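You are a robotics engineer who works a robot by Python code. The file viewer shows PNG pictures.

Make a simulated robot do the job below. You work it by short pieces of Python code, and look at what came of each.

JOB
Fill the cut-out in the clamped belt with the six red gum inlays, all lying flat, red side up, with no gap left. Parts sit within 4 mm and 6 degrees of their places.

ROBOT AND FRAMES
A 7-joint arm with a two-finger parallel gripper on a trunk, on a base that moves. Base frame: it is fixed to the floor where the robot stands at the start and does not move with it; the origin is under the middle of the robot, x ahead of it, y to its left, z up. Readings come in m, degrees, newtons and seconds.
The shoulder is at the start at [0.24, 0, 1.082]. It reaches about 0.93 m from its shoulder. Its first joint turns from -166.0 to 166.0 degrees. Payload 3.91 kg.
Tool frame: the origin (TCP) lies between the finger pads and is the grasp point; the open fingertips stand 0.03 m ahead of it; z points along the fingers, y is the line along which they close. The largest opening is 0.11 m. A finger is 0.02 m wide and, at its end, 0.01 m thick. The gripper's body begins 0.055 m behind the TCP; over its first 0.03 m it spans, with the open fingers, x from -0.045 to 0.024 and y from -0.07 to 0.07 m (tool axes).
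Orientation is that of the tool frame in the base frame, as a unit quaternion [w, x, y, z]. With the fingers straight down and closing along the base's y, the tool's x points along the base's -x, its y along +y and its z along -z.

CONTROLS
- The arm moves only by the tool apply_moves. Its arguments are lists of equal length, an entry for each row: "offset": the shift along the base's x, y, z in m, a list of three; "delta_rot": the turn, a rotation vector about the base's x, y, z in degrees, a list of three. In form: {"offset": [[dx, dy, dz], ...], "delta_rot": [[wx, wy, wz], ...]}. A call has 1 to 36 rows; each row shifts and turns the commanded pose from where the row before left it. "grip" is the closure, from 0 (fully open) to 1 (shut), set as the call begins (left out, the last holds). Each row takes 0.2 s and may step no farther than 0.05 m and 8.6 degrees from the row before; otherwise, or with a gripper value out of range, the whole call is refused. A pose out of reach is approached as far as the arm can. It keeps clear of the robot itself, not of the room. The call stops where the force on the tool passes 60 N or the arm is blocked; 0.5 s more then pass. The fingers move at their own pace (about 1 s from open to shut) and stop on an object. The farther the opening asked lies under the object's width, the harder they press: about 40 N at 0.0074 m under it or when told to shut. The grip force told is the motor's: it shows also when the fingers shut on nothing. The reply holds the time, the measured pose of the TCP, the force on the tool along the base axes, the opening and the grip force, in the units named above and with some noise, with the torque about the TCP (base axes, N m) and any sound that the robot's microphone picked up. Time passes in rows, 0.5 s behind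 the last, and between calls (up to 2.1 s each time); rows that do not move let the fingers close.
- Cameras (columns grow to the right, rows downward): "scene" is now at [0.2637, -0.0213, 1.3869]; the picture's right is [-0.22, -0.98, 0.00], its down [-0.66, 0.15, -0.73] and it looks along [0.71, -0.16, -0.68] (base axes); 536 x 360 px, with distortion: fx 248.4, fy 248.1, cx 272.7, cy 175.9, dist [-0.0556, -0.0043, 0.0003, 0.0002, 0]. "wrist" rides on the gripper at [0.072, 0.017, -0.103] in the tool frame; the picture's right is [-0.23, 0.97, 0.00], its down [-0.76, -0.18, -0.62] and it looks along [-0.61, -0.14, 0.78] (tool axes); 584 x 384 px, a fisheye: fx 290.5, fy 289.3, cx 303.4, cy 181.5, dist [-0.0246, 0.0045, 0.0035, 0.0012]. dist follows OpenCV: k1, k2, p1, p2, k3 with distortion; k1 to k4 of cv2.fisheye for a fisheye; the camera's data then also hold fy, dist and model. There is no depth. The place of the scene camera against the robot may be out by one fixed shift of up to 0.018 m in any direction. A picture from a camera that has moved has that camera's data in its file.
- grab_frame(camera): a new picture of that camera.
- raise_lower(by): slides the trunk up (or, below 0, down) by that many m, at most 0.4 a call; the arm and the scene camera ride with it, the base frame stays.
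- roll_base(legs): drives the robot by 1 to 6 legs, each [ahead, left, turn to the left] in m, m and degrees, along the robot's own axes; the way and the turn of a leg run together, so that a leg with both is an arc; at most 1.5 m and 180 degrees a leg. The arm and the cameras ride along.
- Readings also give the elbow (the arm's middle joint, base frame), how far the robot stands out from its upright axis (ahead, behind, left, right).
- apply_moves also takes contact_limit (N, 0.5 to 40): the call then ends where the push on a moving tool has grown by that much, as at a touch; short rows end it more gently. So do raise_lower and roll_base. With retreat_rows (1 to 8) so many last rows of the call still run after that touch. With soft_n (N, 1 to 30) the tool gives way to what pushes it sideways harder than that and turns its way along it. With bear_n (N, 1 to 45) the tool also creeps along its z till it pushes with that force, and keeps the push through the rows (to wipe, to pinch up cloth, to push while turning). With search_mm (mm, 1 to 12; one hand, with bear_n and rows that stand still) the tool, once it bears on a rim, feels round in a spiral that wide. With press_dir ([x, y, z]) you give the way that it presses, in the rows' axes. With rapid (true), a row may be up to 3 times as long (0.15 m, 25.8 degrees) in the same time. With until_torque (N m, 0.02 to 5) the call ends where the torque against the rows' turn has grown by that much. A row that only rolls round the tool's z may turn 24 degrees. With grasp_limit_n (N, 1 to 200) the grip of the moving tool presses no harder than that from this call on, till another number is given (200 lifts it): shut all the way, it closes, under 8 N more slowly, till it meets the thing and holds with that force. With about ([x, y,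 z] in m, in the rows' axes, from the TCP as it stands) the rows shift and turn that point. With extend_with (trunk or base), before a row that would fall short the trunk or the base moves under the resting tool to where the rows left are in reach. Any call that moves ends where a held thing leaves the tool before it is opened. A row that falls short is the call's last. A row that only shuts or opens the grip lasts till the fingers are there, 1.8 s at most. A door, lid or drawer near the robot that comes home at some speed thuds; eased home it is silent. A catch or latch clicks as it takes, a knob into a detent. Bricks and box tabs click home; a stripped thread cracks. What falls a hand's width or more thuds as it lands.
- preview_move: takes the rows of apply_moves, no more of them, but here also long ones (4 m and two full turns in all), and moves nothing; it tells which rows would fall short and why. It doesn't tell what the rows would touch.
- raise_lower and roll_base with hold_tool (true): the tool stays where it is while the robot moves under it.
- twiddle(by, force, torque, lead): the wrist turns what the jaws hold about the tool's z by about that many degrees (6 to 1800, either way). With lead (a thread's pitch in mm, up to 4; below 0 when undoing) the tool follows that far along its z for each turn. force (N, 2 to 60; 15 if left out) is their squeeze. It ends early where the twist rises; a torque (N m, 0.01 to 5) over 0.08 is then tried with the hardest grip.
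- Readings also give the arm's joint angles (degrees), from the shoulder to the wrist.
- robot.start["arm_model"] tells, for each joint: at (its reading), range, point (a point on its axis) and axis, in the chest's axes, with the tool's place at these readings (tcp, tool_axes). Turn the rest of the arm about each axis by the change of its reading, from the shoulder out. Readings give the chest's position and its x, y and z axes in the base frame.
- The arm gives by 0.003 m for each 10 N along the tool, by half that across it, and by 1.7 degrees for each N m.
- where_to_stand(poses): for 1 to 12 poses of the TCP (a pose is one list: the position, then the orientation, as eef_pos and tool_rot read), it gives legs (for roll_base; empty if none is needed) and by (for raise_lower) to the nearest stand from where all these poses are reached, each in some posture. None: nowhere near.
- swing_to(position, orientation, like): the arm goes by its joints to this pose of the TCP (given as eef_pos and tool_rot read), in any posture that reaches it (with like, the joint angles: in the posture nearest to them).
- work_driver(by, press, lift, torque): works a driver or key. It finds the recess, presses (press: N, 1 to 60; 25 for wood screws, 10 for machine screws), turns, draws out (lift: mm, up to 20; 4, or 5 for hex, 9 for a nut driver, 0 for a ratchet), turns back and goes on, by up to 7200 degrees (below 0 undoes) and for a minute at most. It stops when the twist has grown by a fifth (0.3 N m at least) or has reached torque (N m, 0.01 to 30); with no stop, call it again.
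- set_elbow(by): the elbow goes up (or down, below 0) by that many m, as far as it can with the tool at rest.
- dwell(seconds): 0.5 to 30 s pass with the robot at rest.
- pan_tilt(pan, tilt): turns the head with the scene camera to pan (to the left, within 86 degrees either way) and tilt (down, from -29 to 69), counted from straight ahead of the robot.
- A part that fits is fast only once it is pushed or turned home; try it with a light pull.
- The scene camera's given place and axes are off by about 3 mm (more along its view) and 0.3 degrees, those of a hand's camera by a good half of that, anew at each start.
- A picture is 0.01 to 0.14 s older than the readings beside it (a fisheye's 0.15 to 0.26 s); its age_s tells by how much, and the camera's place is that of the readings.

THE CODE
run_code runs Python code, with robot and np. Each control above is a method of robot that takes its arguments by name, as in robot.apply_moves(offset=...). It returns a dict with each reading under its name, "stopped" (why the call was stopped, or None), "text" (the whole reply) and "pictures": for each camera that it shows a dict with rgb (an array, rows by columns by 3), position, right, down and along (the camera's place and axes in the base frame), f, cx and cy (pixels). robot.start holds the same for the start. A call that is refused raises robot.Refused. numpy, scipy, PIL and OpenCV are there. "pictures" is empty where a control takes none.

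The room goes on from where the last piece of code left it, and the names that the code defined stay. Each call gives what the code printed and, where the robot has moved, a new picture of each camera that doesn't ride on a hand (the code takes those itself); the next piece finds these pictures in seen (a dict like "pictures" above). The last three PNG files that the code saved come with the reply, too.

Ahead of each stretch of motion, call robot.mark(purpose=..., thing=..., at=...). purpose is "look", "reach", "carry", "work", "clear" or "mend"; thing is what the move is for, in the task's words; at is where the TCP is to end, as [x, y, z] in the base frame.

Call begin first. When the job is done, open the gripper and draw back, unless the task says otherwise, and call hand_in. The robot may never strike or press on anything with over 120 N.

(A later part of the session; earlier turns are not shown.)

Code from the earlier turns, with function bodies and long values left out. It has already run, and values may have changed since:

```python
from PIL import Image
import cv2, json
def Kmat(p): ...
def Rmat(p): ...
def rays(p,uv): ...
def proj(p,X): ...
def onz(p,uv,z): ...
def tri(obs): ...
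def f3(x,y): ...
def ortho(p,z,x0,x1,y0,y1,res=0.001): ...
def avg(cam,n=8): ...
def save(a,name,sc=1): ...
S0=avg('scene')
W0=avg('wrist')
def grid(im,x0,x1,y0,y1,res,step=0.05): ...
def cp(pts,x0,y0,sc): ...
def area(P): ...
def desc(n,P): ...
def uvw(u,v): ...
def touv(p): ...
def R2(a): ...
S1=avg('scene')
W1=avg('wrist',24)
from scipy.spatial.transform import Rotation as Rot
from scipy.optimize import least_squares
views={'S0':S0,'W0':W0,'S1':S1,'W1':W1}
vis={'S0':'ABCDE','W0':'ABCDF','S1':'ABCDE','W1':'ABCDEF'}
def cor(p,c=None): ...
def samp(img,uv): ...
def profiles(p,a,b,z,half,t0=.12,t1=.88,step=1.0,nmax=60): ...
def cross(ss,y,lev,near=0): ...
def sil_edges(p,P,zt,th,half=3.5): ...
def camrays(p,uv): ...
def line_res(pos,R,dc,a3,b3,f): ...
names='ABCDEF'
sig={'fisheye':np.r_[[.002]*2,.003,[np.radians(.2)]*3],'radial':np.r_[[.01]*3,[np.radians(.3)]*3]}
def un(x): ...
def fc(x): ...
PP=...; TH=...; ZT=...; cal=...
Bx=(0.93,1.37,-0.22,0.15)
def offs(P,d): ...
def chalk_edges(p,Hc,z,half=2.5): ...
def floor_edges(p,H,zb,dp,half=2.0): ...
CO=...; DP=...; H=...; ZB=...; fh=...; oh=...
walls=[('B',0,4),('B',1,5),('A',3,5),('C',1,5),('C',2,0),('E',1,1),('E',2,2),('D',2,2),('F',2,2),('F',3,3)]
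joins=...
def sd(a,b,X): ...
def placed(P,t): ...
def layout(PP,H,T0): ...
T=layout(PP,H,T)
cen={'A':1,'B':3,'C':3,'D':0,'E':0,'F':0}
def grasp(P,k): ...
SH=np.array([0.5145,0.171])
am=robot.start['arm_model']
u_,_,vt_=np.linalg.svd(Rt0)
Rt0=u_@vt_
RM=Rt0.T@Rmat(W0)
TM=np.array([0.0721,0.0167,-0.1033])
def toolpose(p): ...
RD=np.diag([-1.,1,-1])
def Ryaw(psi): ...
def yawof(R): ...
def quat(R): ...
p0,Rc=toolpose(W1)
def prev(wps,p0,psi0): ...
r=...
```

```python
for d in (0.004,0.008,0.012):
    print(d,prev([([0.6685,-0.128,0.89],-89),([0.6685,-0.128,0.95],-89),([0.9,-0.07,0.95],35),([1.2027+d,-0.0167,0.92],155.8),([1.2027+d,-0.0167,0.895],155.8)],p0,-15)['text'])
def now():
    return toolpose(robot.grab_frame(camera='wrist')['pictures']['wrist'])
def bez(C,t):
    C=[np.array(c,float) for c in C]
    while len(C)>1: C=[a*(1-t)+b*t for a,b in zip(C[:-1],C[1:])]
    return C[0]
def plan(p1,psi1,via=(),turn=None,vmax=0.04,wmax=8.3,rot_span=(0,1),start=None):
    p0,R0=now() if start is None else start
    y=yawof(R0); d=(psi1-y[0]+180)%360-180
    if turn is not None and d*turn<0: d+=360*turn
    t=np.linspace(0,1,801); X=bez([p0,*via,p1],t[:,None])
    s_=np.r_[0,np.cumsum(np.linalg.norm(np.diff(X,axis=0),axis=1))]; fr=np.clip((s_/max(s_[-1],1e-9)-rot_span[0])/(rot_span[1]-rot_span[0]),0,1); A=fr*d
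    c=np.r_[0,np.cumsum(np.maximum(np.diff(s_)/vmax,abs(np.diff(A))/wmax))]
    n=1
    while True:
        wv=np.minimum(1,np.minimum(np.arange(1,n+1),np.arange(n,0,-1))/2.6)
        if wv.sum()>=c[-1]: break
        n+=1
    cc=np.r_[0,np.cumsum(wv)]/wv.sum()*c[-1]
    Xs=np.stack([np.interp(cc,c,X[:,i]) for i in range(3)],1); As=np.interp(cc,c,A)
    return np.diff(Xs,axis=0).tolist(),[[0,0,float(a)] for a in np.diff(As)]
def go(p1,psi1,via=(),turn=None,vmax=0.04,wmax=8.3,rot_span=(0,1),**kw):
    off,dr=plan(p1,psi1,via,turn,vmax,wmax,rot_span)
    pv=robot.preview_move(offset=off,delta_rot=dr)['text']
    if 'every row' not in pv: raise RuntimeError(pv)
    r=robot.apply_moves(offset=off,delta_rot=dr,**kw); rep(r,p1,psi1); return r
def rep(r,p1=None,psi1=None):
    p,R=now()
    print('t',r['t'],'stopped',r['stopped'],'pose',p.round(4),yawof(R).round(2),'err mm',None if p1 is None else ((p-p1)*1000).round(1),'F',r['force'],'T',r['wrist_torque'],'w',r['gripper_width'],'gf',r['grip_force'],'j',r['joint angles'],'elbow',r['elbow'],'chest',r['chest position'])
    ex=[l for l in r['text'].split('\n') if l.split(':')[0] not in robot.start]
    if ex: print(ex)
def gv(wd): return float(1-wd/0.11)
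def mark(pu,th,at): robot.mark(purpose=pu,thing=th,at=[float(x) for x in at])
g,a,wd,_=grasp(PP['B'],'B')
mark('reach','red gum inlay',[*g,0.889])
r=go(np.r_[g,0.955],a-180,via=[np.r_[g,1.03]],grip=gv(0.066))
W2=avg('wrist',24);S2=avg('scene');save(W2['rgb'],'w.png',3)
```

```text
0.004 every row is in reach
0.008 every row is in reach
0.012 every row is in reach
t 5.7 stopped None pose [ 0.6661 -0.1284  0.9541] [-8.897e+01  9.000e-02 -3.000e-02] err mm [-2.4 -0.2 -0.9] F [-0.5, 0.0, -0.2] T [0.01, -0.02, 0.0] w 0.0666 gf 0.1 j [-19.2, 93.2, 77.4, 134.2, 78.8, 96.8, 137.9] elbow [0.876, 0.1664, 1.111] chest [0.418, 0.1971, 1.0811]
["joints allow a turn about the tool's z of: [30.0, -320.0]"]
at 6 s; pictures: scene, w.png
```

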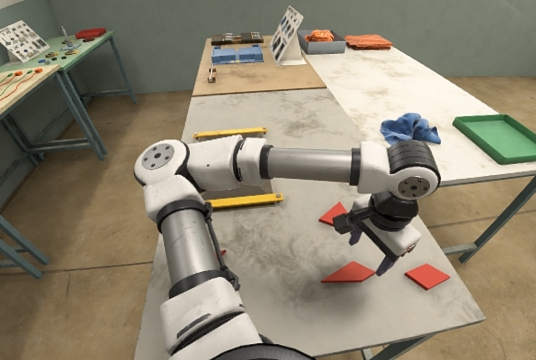

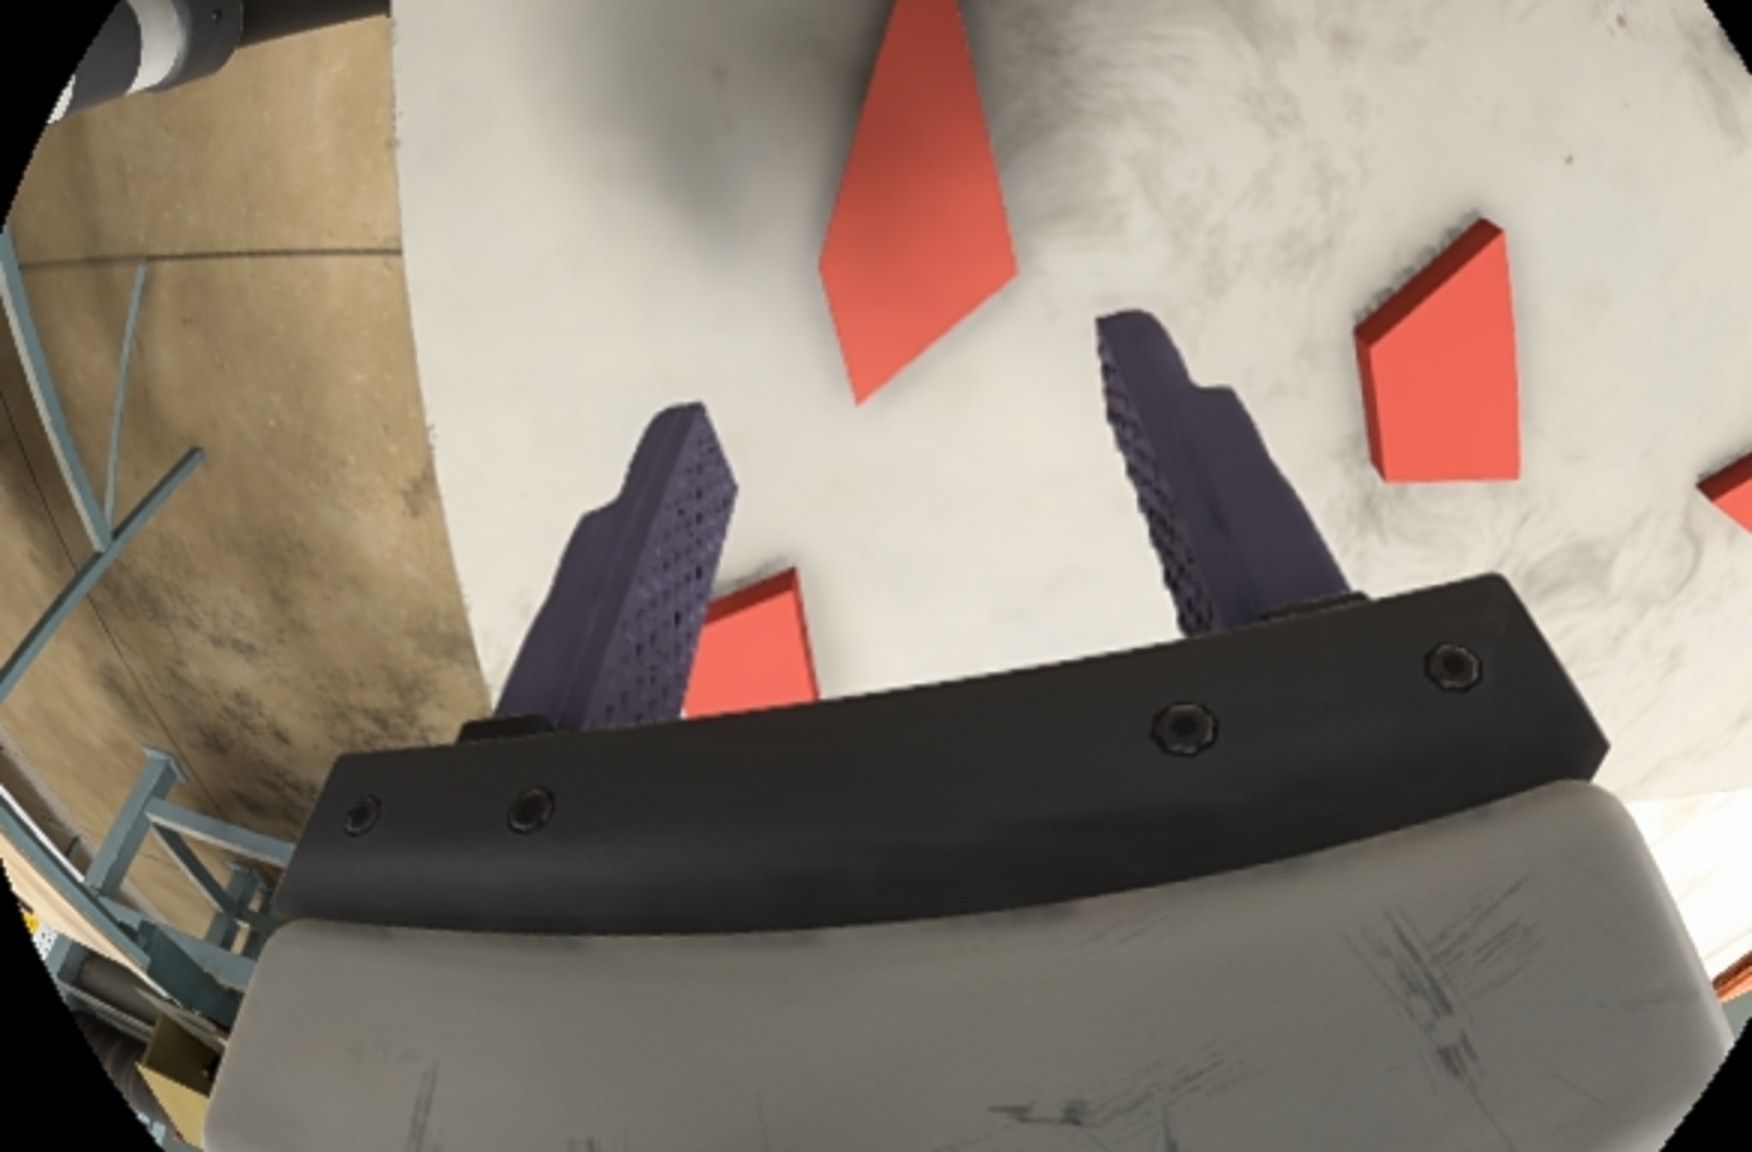

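```python
print(r['text'])
def fk(j,r=None):
    p=np.array(am['tcp']);R=Rt0.copy()
    for i in range(6,-1,-1):
        ax=np.array(am['axis'][i]);ax/=np.linalg.norm(ax);Q=Rot.from_rotvec(ax*np.radians(j[i]-am['at'][i])).as_matrix();o_=np.array(am['point'][i])
        p=o_+Q@(p-o_);R=Q@R
    if r is not None:
        C=np.array(r['chest axes']).T; p=np.array(r['chest position'])+C@p;R=C@R
    return p,R
print(fk(r['joint angles'],r)[0])
views['W2']=W2;vis['W2']='ABCE';views['S2']=S2;vis['S2']='ABC'
dview={}
def bundle(sp=.0003,sr=.0005,det=None,half=3.5):
    global cal,ZT,TH,PP
    E=[(v,k,i,low,camrays(views[v],pts)) for v in views for k in vis[v] for i,low,pts in sil_edges(cor(views[v],cal[views[v]['model']]+dview.get(v,0)),PP[k],ZT,TH,half)]
    def fe(x,det=None):
        c,zt,th,P=un(x); r=[c[m]/sig[m] for m in c]; cv={}
        for j,v in enumerate(views):
            d=x[62+6*j:68+6*j]; r.append(d/np.r_[[sp]*3,[sr]*3]); p=cor(views[v],c[views[v]['model']]+d); cv[v]=(p['position'],Rmat(p))
        for v,k,i,low,dc in E:
            z=zt-th*low; e_=line_res(*cv[v],dc,np.r_[P[k][i],z],np.r_[P[k][(i+1)%4],z],views[v]['f'])
            if det and v in det: print(v,k,i,low,len(dc),'%.2f %.2f'%(e_.mean(),e_.std()),end=' | ')
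            e_=e_/(.3 if v[0]=='W' else .5); r.append(np.sign(e_)*np.sqrt(2*(np.sqrt(1+e_**2)-1)))
        return np.concatenate(r)
    x=np.r_[cal['fisheye'],cal['radial'],ZT,TH,np.concatenate([PP[k].ravel() for k in names]),np.concatenate([dview.get(v,np.zeros(6)) for v in views])]
    o=least_squares(fe,x,x_scale=.001); cal,ZT,TH,PP=un(o.x)
    for j,v in enumerate(views): dview[v]=o.x[62+6*j:68+6*j]
    if det:
        fe(o.x,det);print(); sdv=np.sqrt(np.diag(np.linalg.inv(o.jac.T@o.jac)))
        print('cal',(o.x[:12]*1000).round(2),'ZT,TH',ZT,TH,'sd',(sdv[:14]*1000).round(2),'rms',o.fun.std())
        for v in views: print(v,(dview[v]*1000).round(2))
bundle(.001,.002,half=6);bundle(.001,.002,det=['W2'])
bundle(.0002,.0004,det=['W2'])
for k in names: desc(k,PP[k])
save(np.vstack([np.hstack([W1['rgb'][130:190,165:225],W1['rgb'][85:145,395:455]]),np.hstack([W2['rgb'][120:180,195:255],W2['rgb'][90:150,355:415]])]),'c.png',10)
```

```text
t: 5.7
eef_pos: [0.6678, -0.1268, 0.9532]
tool_rot: [-0.001, 0.701, 0.713, 0.0]
force: [-0.5, 0.0, -0.2]
wrist_torque: [0.01, -0.02, 0.0]
gripper_width: 0.0666
grip_force: 0.1
joint angles: [-19.2, 93.2, 77.4, 134.2, 78.8, 96.8, 137.9]
elbow: [0.876, 0.1664, 1.111]
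joints allow a turn about the tool's z of: [30.0, -320.0]
trunk travel left (down, up): [-0.597, 0.085]
robot x, y, heading: [0.2836, 0.2333, -14.9]
stands out: [0.658, 0.34, 0.34, 0.34]
chest position: [0.418, 0.1971, 1.0811]
chest axes: [[0.9659, -0.2588, 0.0], [0.2588, 0.9659, 0.0], [0.0, 0.0, 1.0]]
head pan, tilt: [-12.8, 42.9]
[ 0.66725906 -0.12834514  0.95278267]
W2 A 0 1 22 0.01 0.10 | W2 A 0 0 24 -0.04 0.05 | W2 A 3 1 34 -0.01 0.09 | W2 A 3 0 30 -0.04 0.08 | W2 B 0 0 11 -0.12 0.06 | W2 B 1 0 37 -0.04 0.07 | W2 B 2 0 52 -0.03 0.08 | W2 B 3 0 28 -0.02 0.10 | W2 C 0 1 43 0.14 0.13 | W2 C 0 0 45 -0.14 0.05 | W2 C 1 1 33 -0.09 0.08 | W2 C 1 0 34 0.11 0.07 | W2 C 2 0 34 0.00 0.07 | W2 C 3 0 60 0.00 0.09 | W2 E 0 1 14 0.23 0.13 | W2 E 0 0 9 -0.28 0.03 | W2 E 1 0 10 -0.03 0.03 | 
cal [ 0.47  0.28  0.06 -0.93  2.14  0.74 -8.96  6.02 -1.21  0.24  1.8   3.95] ZT,TH 0.8647590545839955 0.011143495305953117 sd [0.99 1.62 2.13 1.39 1.92 2.15 1.94 2.19 2.63 1.75 2.54 2.15 2.7  0.07] rms 0.31488897933304316
S0 [-0.04 -0.63  0.02  0.02  0.06  0.61]
W0 [ 0.14  0.48  0.08 -0.68 -2.6   2.04]
S1 [-0.1   0.43 -0.02  0.16  0.21  0.04]
W1 [-0.28 -0.16 -0.78  0.28 -1.93  1.85]
W2 [ 0.26 -0.25  0.7   0.09  5.23 -3.64]
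S2 [ 0.06  0.25 -0.01 -0.15 -0.   -0.07]
W2 A 0 1 22 0.07 0.11 | W2 A 0 0 23 0.03 0.05 | W2 A 3 1 34 -0.12 0.09 | W2 A 3 0 30 -0.12 0.09 | W2 B 0 0 11 -0.14 0.06 | W2 B 1 0 37 -0.07 0.06 | W2 B 2 0 53 -0.04 0.08 | W2 B 3 0 28 0.09 0.12 | W2 C 0 1 43 0.10 0.12 | W2 C 0 0 45 -0.16 0.05 | W2 C 1 1 33 -0.09 0.08 | W2 C 1 0 34 0.09 0.07 | W2 C 2 0 34 0.05 0.07 | W2 C 3 0 60 -0.01 0.09 | W2 E 0 1 14 0.25 0.13 | W2 E 0 0 8 -0.23 0.03 | W2 E 1 0 10 0.16 0.06 | 
cal [  1.55  -0.28  -0.82  -1.42  -1.12   2.8  -10.38   5.22  -1.9   -0.4
   3.81   6.93] ZT,TH 0.865018741728848 0.011178227761051675 sd [0.36 1.5  1.91 0.74 0.94 1.03 1.22 1.94 1.8  1.14 1.72 1.14 2.41 0.06] rms 0.41721425710923965
S0 [-0.1  -0.11  0.02  0.27 -0.27  0.05]
W0 [ 0.09  0.29  0.05 -0.59 -0.53  1.39]
S1 [ 0.04  0.07 -0.   -0.15  0.14  0.01]
W1 [-0.17 -0.07 -0.39  0.52 -1.33  1.42]
W2 [ 0.1  -0.22  0.33  0.05  1.84 -2.77]
S2 [ 0.06  0.05 -0.01 -0.12  0.15 -0.02]
A c [ 0.5836 -0.254 ] area 3035 L [52.5 67.8 52.8 62.1] dir [-164.1  -96.8   22.7   80.9] ang [ 65.1 112.6  60.5 121.8]
B c [ 0.6692 -0.1123] area 2962 L [90.6 39.4 53.5 91.8] dir [-117.8  -90.5   31.3   91.9] ang [ 29.8 152.6  58.2 119.4]
C c [ 0.8133 -0.1822] area 3383 L [52.9 47.7 54.5 89. ] dir [-143.2  -78.1   -8.6  103.9] ang [ 67.1 114.9 110.5  67.5]
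D c [ 0.8241 -0.353 ] area 2737 L [75.1 56.8 31.1 55.4] dir [-122.9   -9.3   58.8  124.5] ang [ 67.4  66.4 111.9 114.3]
E c [ 1.0174 -0.2581] area 2843 L [67.6 71.7 41.1 57.1] dir [-162.6  -29.4   17.3  130.7] ang [113.3  46.8 133.3  66.5]
F c [0.8413 0.1942] area 3561 L [105.   55.3  35.8 103.8] dir [ 83.3 150.5 -95.9 -67.6] ang [ 29.1 112.8  66.4 151.6]
at 6 s; pictures: c.png
```

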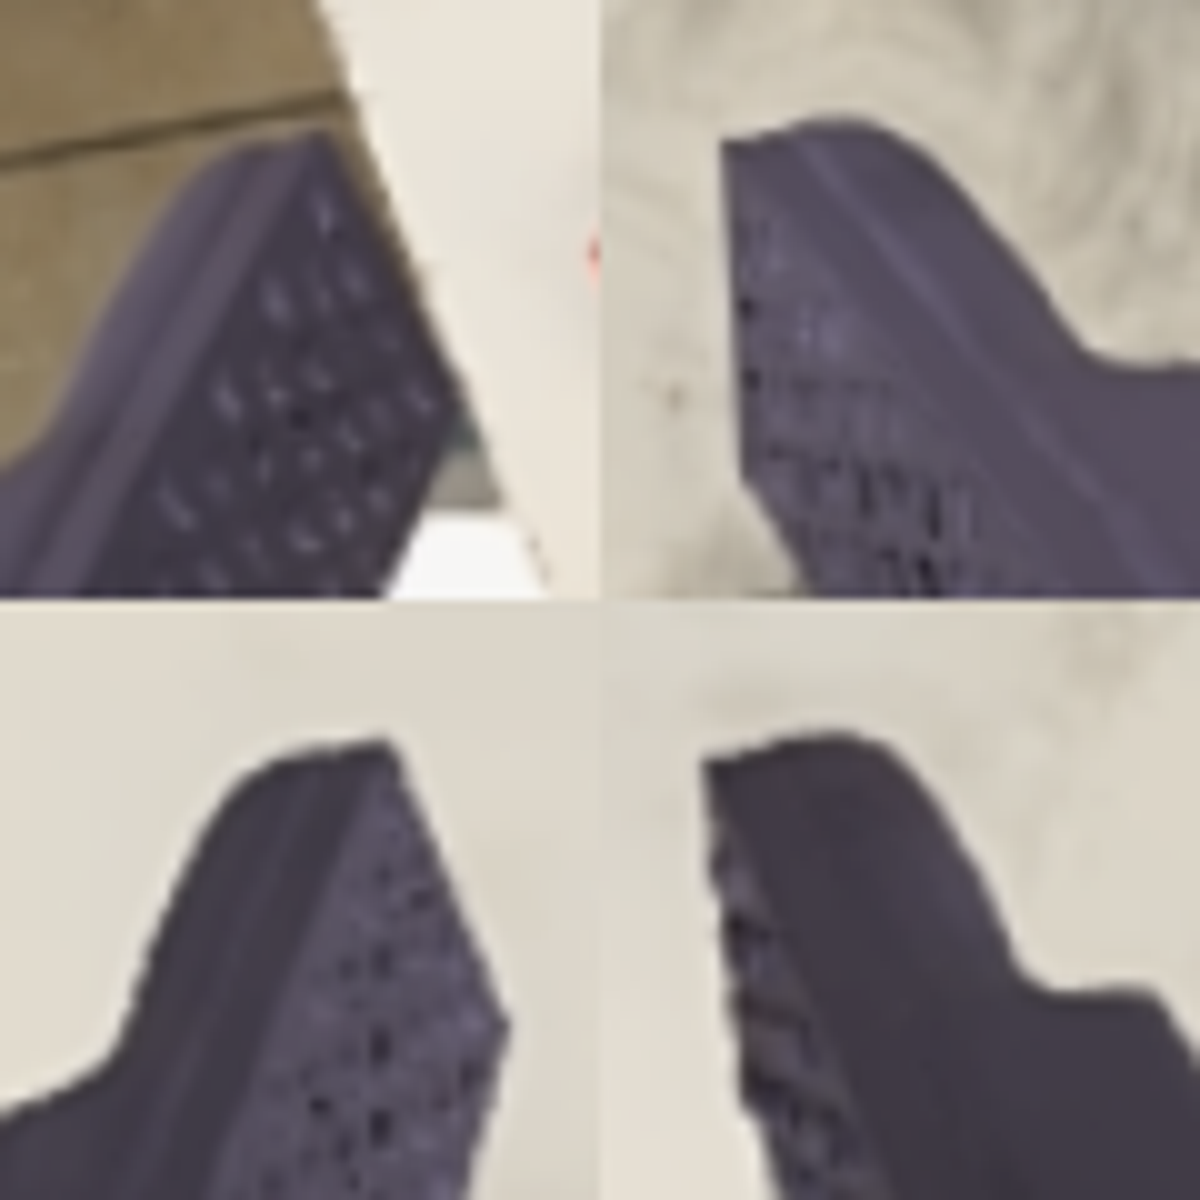

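```python
fo=[(0.110,-1,1,cp([(327,128)],165,130,10)),(0.110,-1,-1,cp([(462,403)],165,130,10)),(0.110,1,1,cp([(122,142)],395,85,10)),(0.110,1,-1,cp([(143,478)],395,85,10)),
(0.066,-1,1,cp([(393,139)],195,120,10)),(0.066,-1,-1,cp([(511,427)],195,120,10)),(0.066,1,1,cp([(99,162)],355,90,10)),(0.066,1,-1,cp([(144,505)],355,90,10))]
WT=dict(W0);WT['position']=TM;WT['right'],WT['down'],WT['along']=RM.T
def ff(x):
    p=cor(WT,x[:6]); r=[x[:6]/sig['fisheye'],[(x[6]-.01)/.001,x[7]/.0005,x[8]/.0005]]
    for wd,sy,sx,uv in fo:
        r.append((proj(p,[sx*x[6],sy*(wd+x[7]+(x[8] if wd<.1 else 0))/2,0.03])-uv).ravel()/.25)
    return np.concatenate(r)
of=least_squares(ff,np.r_[np.zeros(6),.01,0,0],x_scale=.001);print((of.x*1000).round(2),(of.fun[9:]*.25).round(2),(np.sqrt(np.diag(np.linalg.inv(of.jac.T@of.jac)))*1000).round(2))
calF=of.x[:6].copy()
def tool_from_cam(pc):
    m=cor(WT,calF); R=Rmat(pc)@Rmat(m).T; return pc['position']-R@m['position'],R
bundle(.001,.003)
def cv_(v): return cor(views[v],cal[views[v]['model']]+dview.get(v,0))
for v in ('W0','W1','W2'):
    p,R=tool_from_cam(cv_(v));print(v,p.round(4),yawof(R).round(2),((p-toolpose(views[v])[0])*1000).round(1))
print(ZT,TH,grasp(PP['B'],'B'))
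```

```text
[ 1.29 -1.49  5.4   0.16 -1.73 -2.38  9.61  0.39  0.41] [-0.02 -0.1   0.05  0.35  0.24  0.43 -0.18  0.06 -0.16 -0.5   0.21  0.49
 -0.03  0.15 -0.13 -0.87] [0.47 0.49 0.64 3.26 2.9  1.17 0.07 0.46 0.22]
W0 [ 0.477  -0.2753  1.1809] [-0.24 -0.14  0.15] [-1.2 -0.1  5.7]
W1 [ 0.6737 -0.1556  1.1811] [-15.28  -0.18   0.11] [-2.4  0.5  5.8]
W2 [ 0.6672 -0.1272  0.9586] [-88.62  -0.3   -0.16] [1.1 1.2 4.6]
0.864690255271042 0.01113237761922825 (array([ 0.670158  , -0.12644983]), np.float64(90.88084946980065), np.float64(0.045027641028565074), np.float64(0.012357823389244987))
at 6 s; pictures: none, as the robot has not moved
```

```python
def draw(p,polys,box,sc,name=None,pts=()):
    x0,y0,x1,y1=box; im=np.array(Image.fromarray(np.clip(p['rgb'][y0:y1,x0:x1],0,255).astype(np.uint8)).resize(((x1-x0)*sc,(y1-y0)*sc),Image.BICUBIC))
    tf=lambda X:((proj(p,X)-[x0,y0]+.5)*sc-.5)
    for P,z,col in polys:
        for i in range(len(P)):
            X=P[i]+np.linspace(0,1,30)[:,None]*(P[(i+1)%len(P)]-P[i]); 
            if X.shape[1]==2: X=np.c_[X,[z]*30]
            cv2.polylines(im,[(tf(X)*16).round().astype(np.int32)],False,col,1,cv2.LINE_AA,4)
    for X,col in pts:
        for u in tf(X): cv2.circle(im,(int(round(u[0])),int(round(u[1]))),3,col,-1)
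    if name: save(im,name)
    return im
pw=cv_('W2');ps=cv_('S2');uv=np.vstack([f[3] for f in fo[4:]])
draw(ps,[(PP['B'],ZT,(0,0,255))],(325,225,405,295),14,'c.png',[(onz(pw,uv,0.9286),(0,255,0)),(onz(pw,uv,0.9236),(255,0,0))]);
```

```text
at 6 s; pictures: c.png
```

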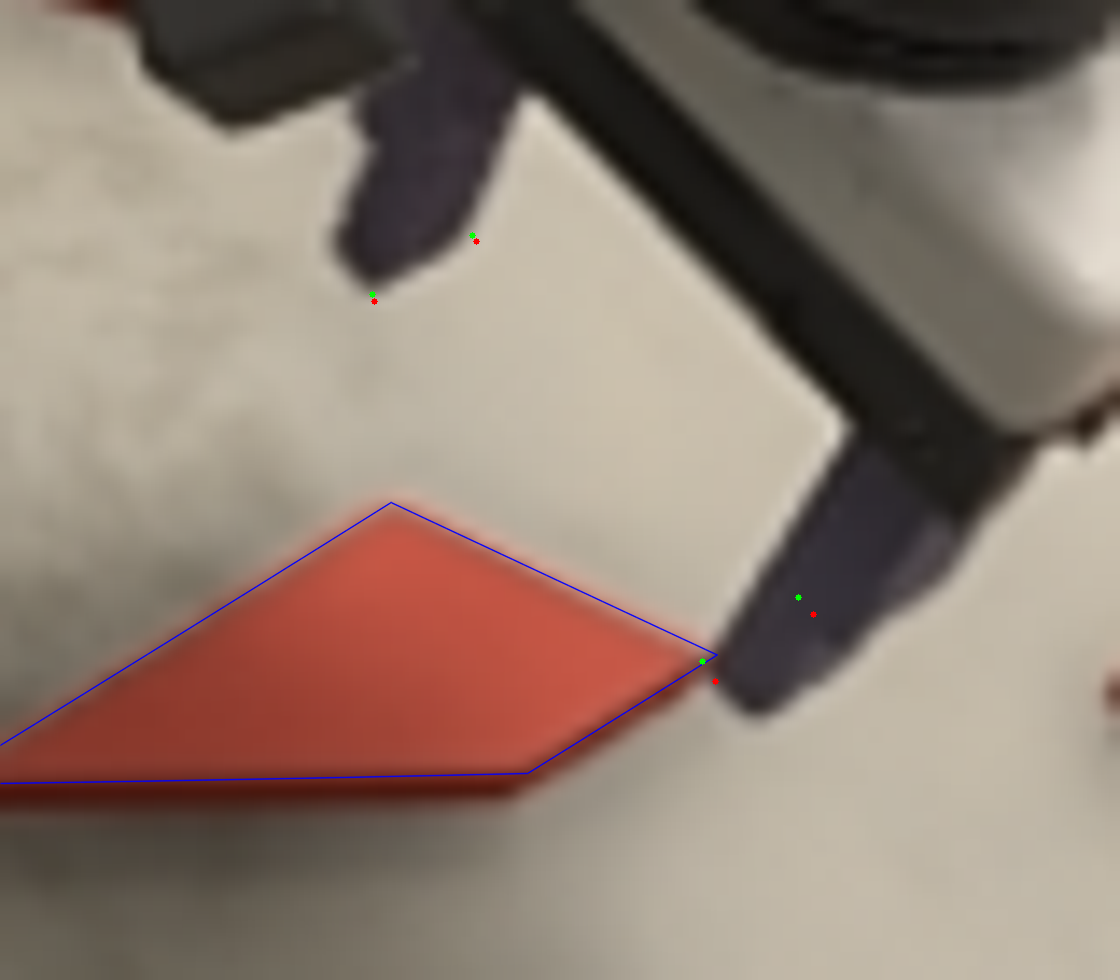

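```python
def rel(d,rot=(0,0,0),vmax=0.02,n=None,tail=0,**kw):
    d=np.array(d,float);rot=np.array(rot,float)
    if n is None:
        n=1
        while True:
            wv=np.minimum(1,np.minimum(np.arange(1,n+1),np.arange(n,0,-1))/2.6)
            if wv.sum()>=max(np.linalg.norm(d)/vmax,np.linalg.norm(rot)/6): break
            n+=1
    else: wv=np.ones(n)
    wv=np.r_[wv/wv.sum(),np.zeros(tail)]; p0=now()[0]
    r=robot.apply_moves(offset=np.outer(wv,d).tolist(),delta_rot=np.outer(wv,rot).tolist(),**kw); rep(r,p0+d); return r
def drot(Rt,R): return Rot.from_matrix(Rt@R.T).as_rotvec(degrees=True)
p,R=tool_from_cam(cv_('W2'));g,a,wd,_=grasp(PP['B'],'B')
d=np.r_[g,ZT-0.005+0.03]-p;print(d)
r=rel(d,[0,0,drot(Ryaw(a-180),R)[2]])
W3=avg('wrist',24);views['W3']=W3;vis['W3']='BC';dview['W3']=dview['W2'].copy()
bundle(.001,.003,half=6);bundle(.001,.003,det=['W3'])
p,R=tool_from_cam(cv_('W3'));print(p,yawof(R),ZT,grasp(PP['B'],'B'))
draw(cv_('W3'),[(PP['B'],ZT,(0,0,255))],(0,0,584,384),3,'w.png');
```

```text
[ 0.00295017  0.0007388  -0.06894817]
t 7.3 stopped None pose [ 0.6717 -0.1275  0.8854] [-8.943e+01  8.000e-02  6.000e-02] err mm [2.6 0.2 0.3] F [0.3, 0.2, -0.5] T [0.0, 0.01, 0.0] w 0.0666 gf 0.0 j [-20.2, 88.9, 88.0, 135.4, 89.2, 92.3, 139.2] elbow [0.8781, 0.1698, 1.0774] chest [0.418, 0.1971, 1.0811]
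["joints allow a turn about the tool's z of: [30.0, -310.0]"]
W3 B 1 0 47 -0.01 0.07 | W3 B 2 0 60 0.01 0.09 | W3 B 3 0 10 0.03 0.04 | W3 C 0 1 51 0.32 0.08 | W3 C 0 0 58 -0.17 0.03 | W3 C 1 1 32 -0.11 0.04 | W3 C 1 0 20 0.20 0.09 | W3 C 2 0 24 0.08 0.05 | W3 C 3 0 60 0.00 0.10 | 
cal [ 1.12  0.59  0.54 -0.6   0.76  0.45 -9.65  6.   -1.01 -0.02  1.84  3.25] ZT,TH 0.864059614751668 0.011526615639149234 sd [0.91 1.59 2.07 1.58 2.02 2.23 1.83 2.15 2.53 2.07 2.75 2.41 2.57 0.06] rms 0.35986168003603214
S0 [ 0.07 -0.76 -0.07 -0.13  0.34  0.88]
W0 [-0.09  0.52 -0.08 -0.57 -1.98  1.54]
S1 [-0.2   0.54  0.01  0.27  0.29  0.1 ]
W1 [ 0.14 -0.34 -0.62  0.11 -1.78  0.95]
W2 [ 0.24 -1.12  0.55 -0.23  6.45 -3.87]
S2 [ 0.04  0.28  0.05 -0.15 -0.02  0.09]
W3 [-0.02  1.08  0.21  0.26 -2.13  1.7 ]
[ 0.67165241 -0.1270747   0.89109191] [-8.96202743e+01 -8.89923982e-02 -8.25901192e-03] 0.864059614751668 (array([ 0.67055506, -0.12612475]), np.float64(90.87581173880785), np.float64(0.0450386984462254), np.float64(0.012374333076748623))
at 7 s; pictures: scene, w.png
```

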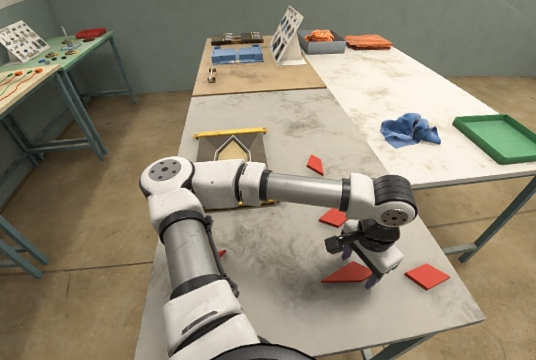

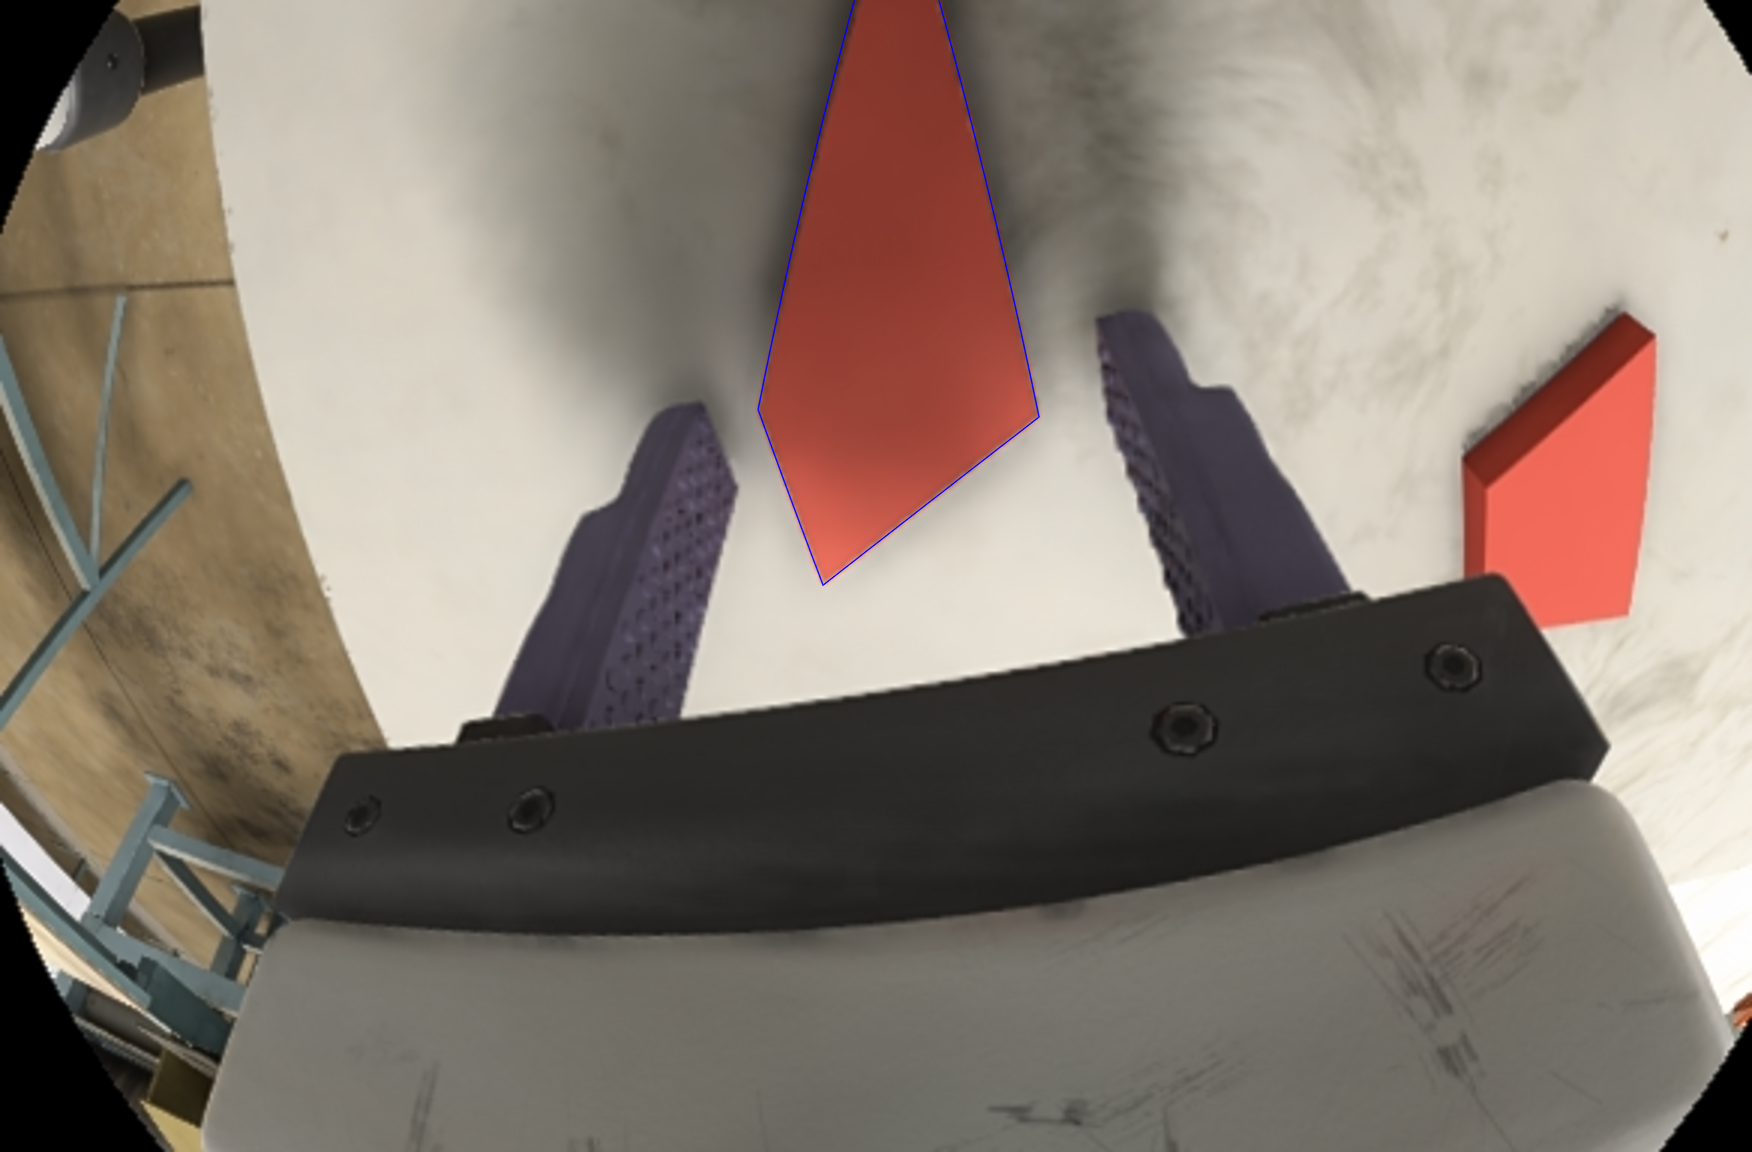

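```python
g_=robot.grab_frame(camera='wrist');print(g_['text'],g_['taken'],{k:v for k,v in g_['pictures']['wrist'].items() if k!='rgb'})
W3b=avg('wrist',24);print(W3['position'],W3b['position'],W3['age_s'],W3b['age_s'])
df=W3b['rgb']-W3['rgb'];print(df.std());save(128+df*6,'c.png',2)
```

```text
taken  {'position': array([ 0.6878, -0.0553,  0.9888]), 'right': array([ 0.9763, -0.2167, -0.0015]), 'down': array([-0.1688, -0.7651,  0.6213]), 'along': array([-0.1357, -0.6064, -0.7835]), 'f': 290.5, 'cx': 303.4, 'cy': 181.5, 'fy': 289.3, 'dist': array([-0.0246,  0.0045,  0.0035,  0.0012]), 'model': 'fisheye', 'age_s': 0.258}
[ 0.6878 -0.0553  0.9888] [ 0.6878 -0.0553  0.9888] 0.258 0.258
0.41396022
at 7 s; pictures: c.png
```

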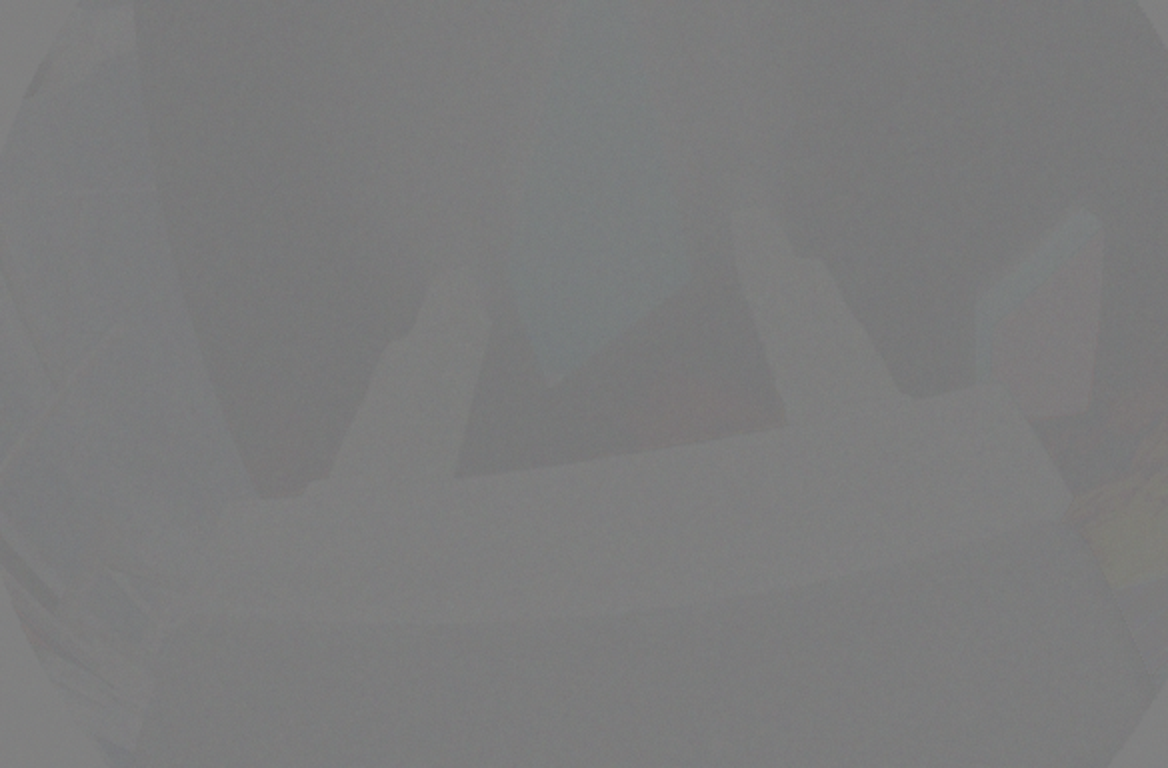

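```python
r=robot.apply_moves(offset=[[-0.001,0.001,-0.002]]+[[0,0,0]]*4,delta_rot=[[0,0,0.4]]+[[0,0,0]]*4,grip=1.0,grasp_limit_n=20);rep(r)
W4=avg('wrist',24);save(W4['rgb'],'w.png',3)
```

```text
t 8.6 stopped None pose [ 0.6705 -0.1253  0.8838] [-8.893e+01  1.200e-01  4.000e-02] err mm None F [-0.5, 0.5, 0.9] T [-0.02, 0.02, -0.03] w 0.0447 gf 12.9 j [-20.4, 88.8, 88.2, 135.7, 89.4, 92.1, 138.6] elbow [0.8788, 0.1719, 1.0764] chest [0.418, 0.1971, 1.0811]
['mean force: [-0.16, 0.01, 0.06]', "joints allow a turn about the tool's z of: [30.0, -310.0]"]
at 9 s; pictures: scene, w.png
```

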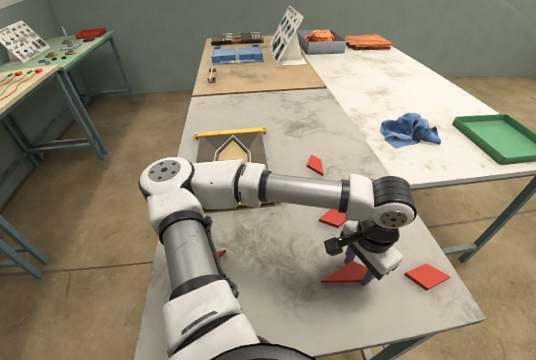

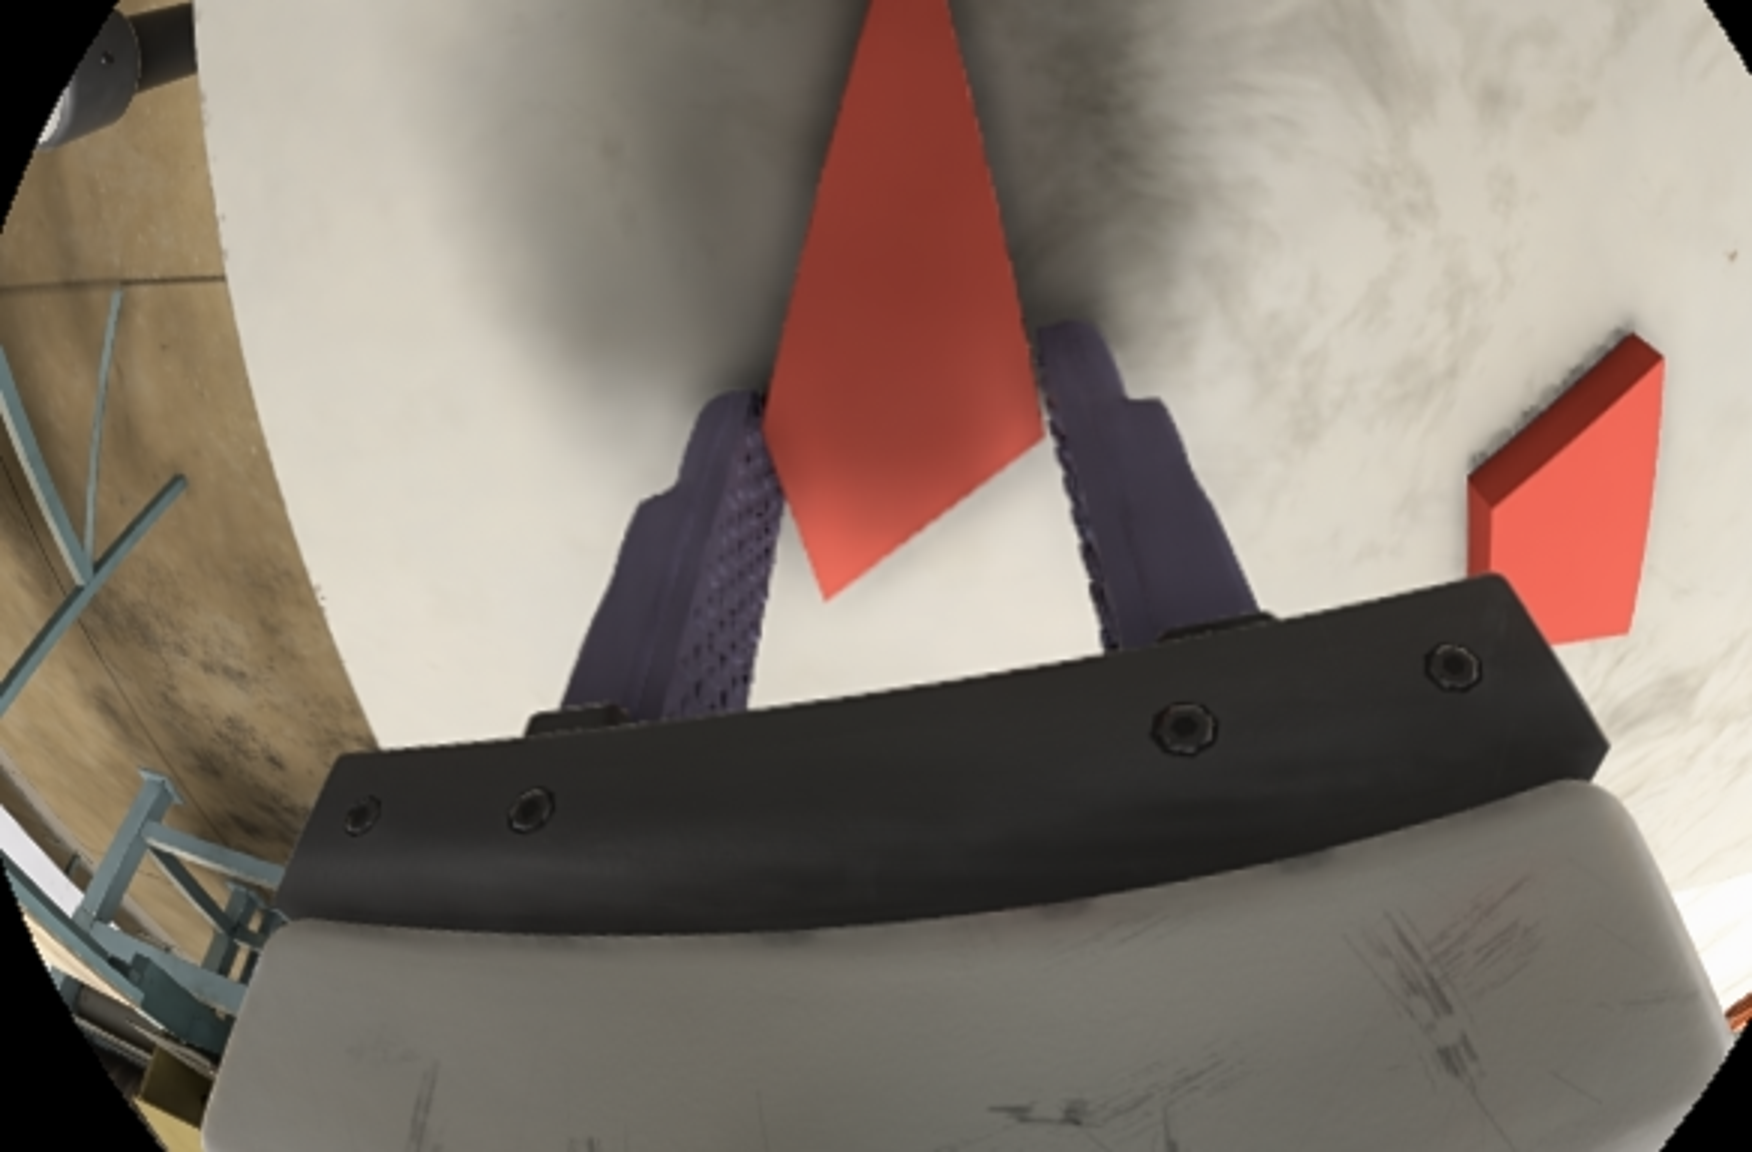

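```python
save(np.hstack([W4['rgb'][115:175,225:285],W4['rgb'][95:155,320:380]]),'c.png',13)
```

```text
at 9 s; pictures: c.png
```

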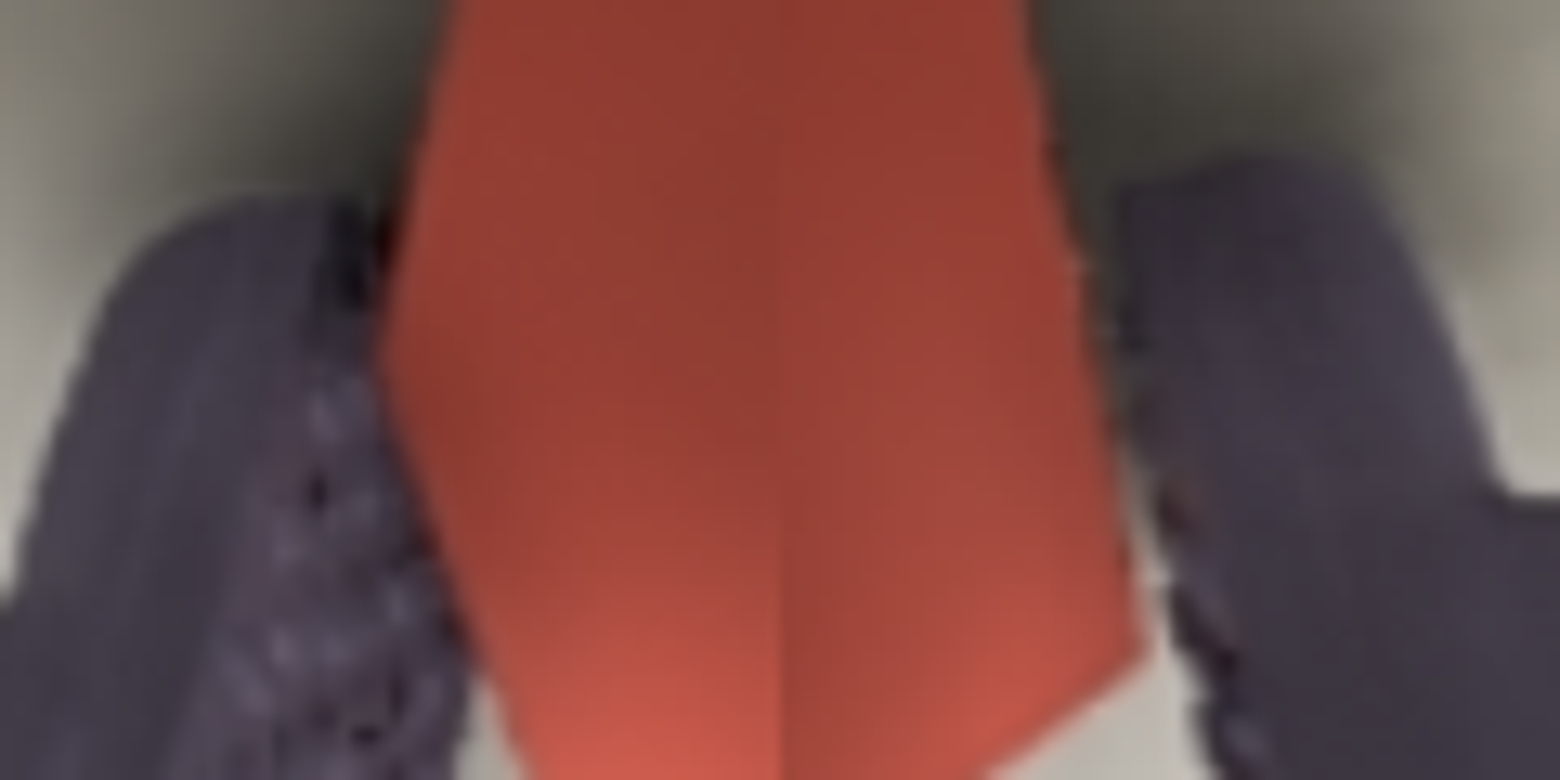

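```python
def fitH(vs,det=False,fix=None):
    global H,ZB,DP,CO
    for it in range(3):
        ob=[]
        for v in vs:
            p=cv_(v)
            ob+=[(v,p,'c',i,0,camrays(p,pts)) for i,pts in chalk_edges(p,offs(H,CO),ZB)]+[(v,p,'f',i,low,camrays(p,pts)) for i,low,pts in floor_edges(p,H,ZB,DP)]
        def fh(x):
            h=x[:12].reshape(6,2);zb,dp,co=x[12:15];hc=offs(h,co);r=[]
            for v,p,t,i,low,dc in ob:
                Q=hc if t=='c' else h; z=zb-dp*low
                r.append(line_res(p['position'],Rmat(p),dc,np.r_[Q[i],z],np.r_[Q[(i+1)%6],z],p['f']))
            return np.concatenate(r)/.2
        oh=least_squares(fh,np.r_[H.ravel(),ZB,DP,CO],x_scale=.001,loss='cauchy'); H=oh.x[:12].reshape(6,2);ZB,DP,CO=oh.x[12:15]
    print(H,ZB,DP,CO);desc('H',H)
fitH(['S0','S1']);T=layout(PP,H,T)
gp,ap,_,_=grasp(placed(PP['B'],T['B']),'B');print(gp,ap)
p0=now()[0];p1=np.r_[gp,0.918]
via=[p0+[0,0,0.11],p1+[-0.03,0,0.07]]
off,dr=plan(p1,ap+180,via,turn=1,wmax=8.55,rot_span=(0.015,0.985));print(len(off),(p0+np.cumsum(off,0))[::3].round(3))
mark('carry','red gum inlay',[*gp,0.892])
r=go(p1,ap+180,via,turn=1,wmax=8.55,rot_span=(0.015,0.985))
r=robot.dwell(seconds=0.5);rep(r)
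W5=avg('wrist',24);save(W5['rgb'],'w.png',3)
```

```text
[[ 1.08239762  0.06845539]
 [ 1.04320805  0.02960916]
 [ 1.06739723 -0.03883807]
 [ 1.17001821 -0.08062884]
 [ 1.2739021  -0.06962568]
 [ 1.21866866  0.00408561]] 0.8680078030016551 0.008426336720161779 0.009155704619903811
H c [ 1.1426 -0.0145] area 19100 L [ 55.2  72.6 110.8 104.5  92.1 150.7] dir [-135.3  -70.5  -22.2    6.   126.8  154.7] ang [110.  115.3 131.6 151.8  59.2 152.1]
gaps wall/join mm [0.53709048 0.64827057] rms 0.16 max 0.37
[ 1.20378166 -0.01452512] -24.506776334765537
31 [[ 0.673 -0.125  0.896]
 [ 0.711 -0.116  0.931]
 [ 0.766 -0.104  0.95 ]
 [ 0.822 -0.092  0.96 ]
 [ 0.88  -0.08   0.966]
 [ 0.937 -0.067  0.969]
 [ 0.995 -0.055  0.968]
 [ 1.053 -0.043  0.965]
 [ 1.11  -0.031  0.957]
 [ 1.166 -0.02   0.943]
 [ 1.204 -0.015  0.918]]
t 10.6 stopped stopped in row 7: the held thing left the tool; the commanded pose is now the measured one pose [ 0.7575 -0.1071  0.9493] [-42.63   0.09   0.05] err mm [-446.3  -92.6   31.3] F [-0.5, 0.5, 0.3] T [0.02, 0.01, 0.02] w 0.0241 gf 0.0 j [-30.6, 93.7, 79.7, 128.5, 80.5, 95.7, 108.7] elbow [0.8701, 0.2351, 1.1081] chest [0.418, 0.1971, 1.0814]
["joints allow a turn about the tool's z of: [60.0, -290.0]", 'stopped in row 7: the held thing left the tool; the commanded pose is now the measured one']
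t 11.2 stopped None pose [ 0.7576 -0.1071  0.9492] [-42.63   0.13  -0.05] err mm None F [-0.6, 0.0, 0.0] T [0.03, -0.01, 0.02] w 0.0106 gf 0.1 j [-30.6, 93.7, 79.6, 128.5, 80.5, 95.7, 108.8] elbow [0.8715, 0.2351, 1.1109] chest [0.4179, 0.1971, 1.0814]
['mean force: [0.3, -0.01, -0.29]']
at 11 s; pictures: scene, w.png
```

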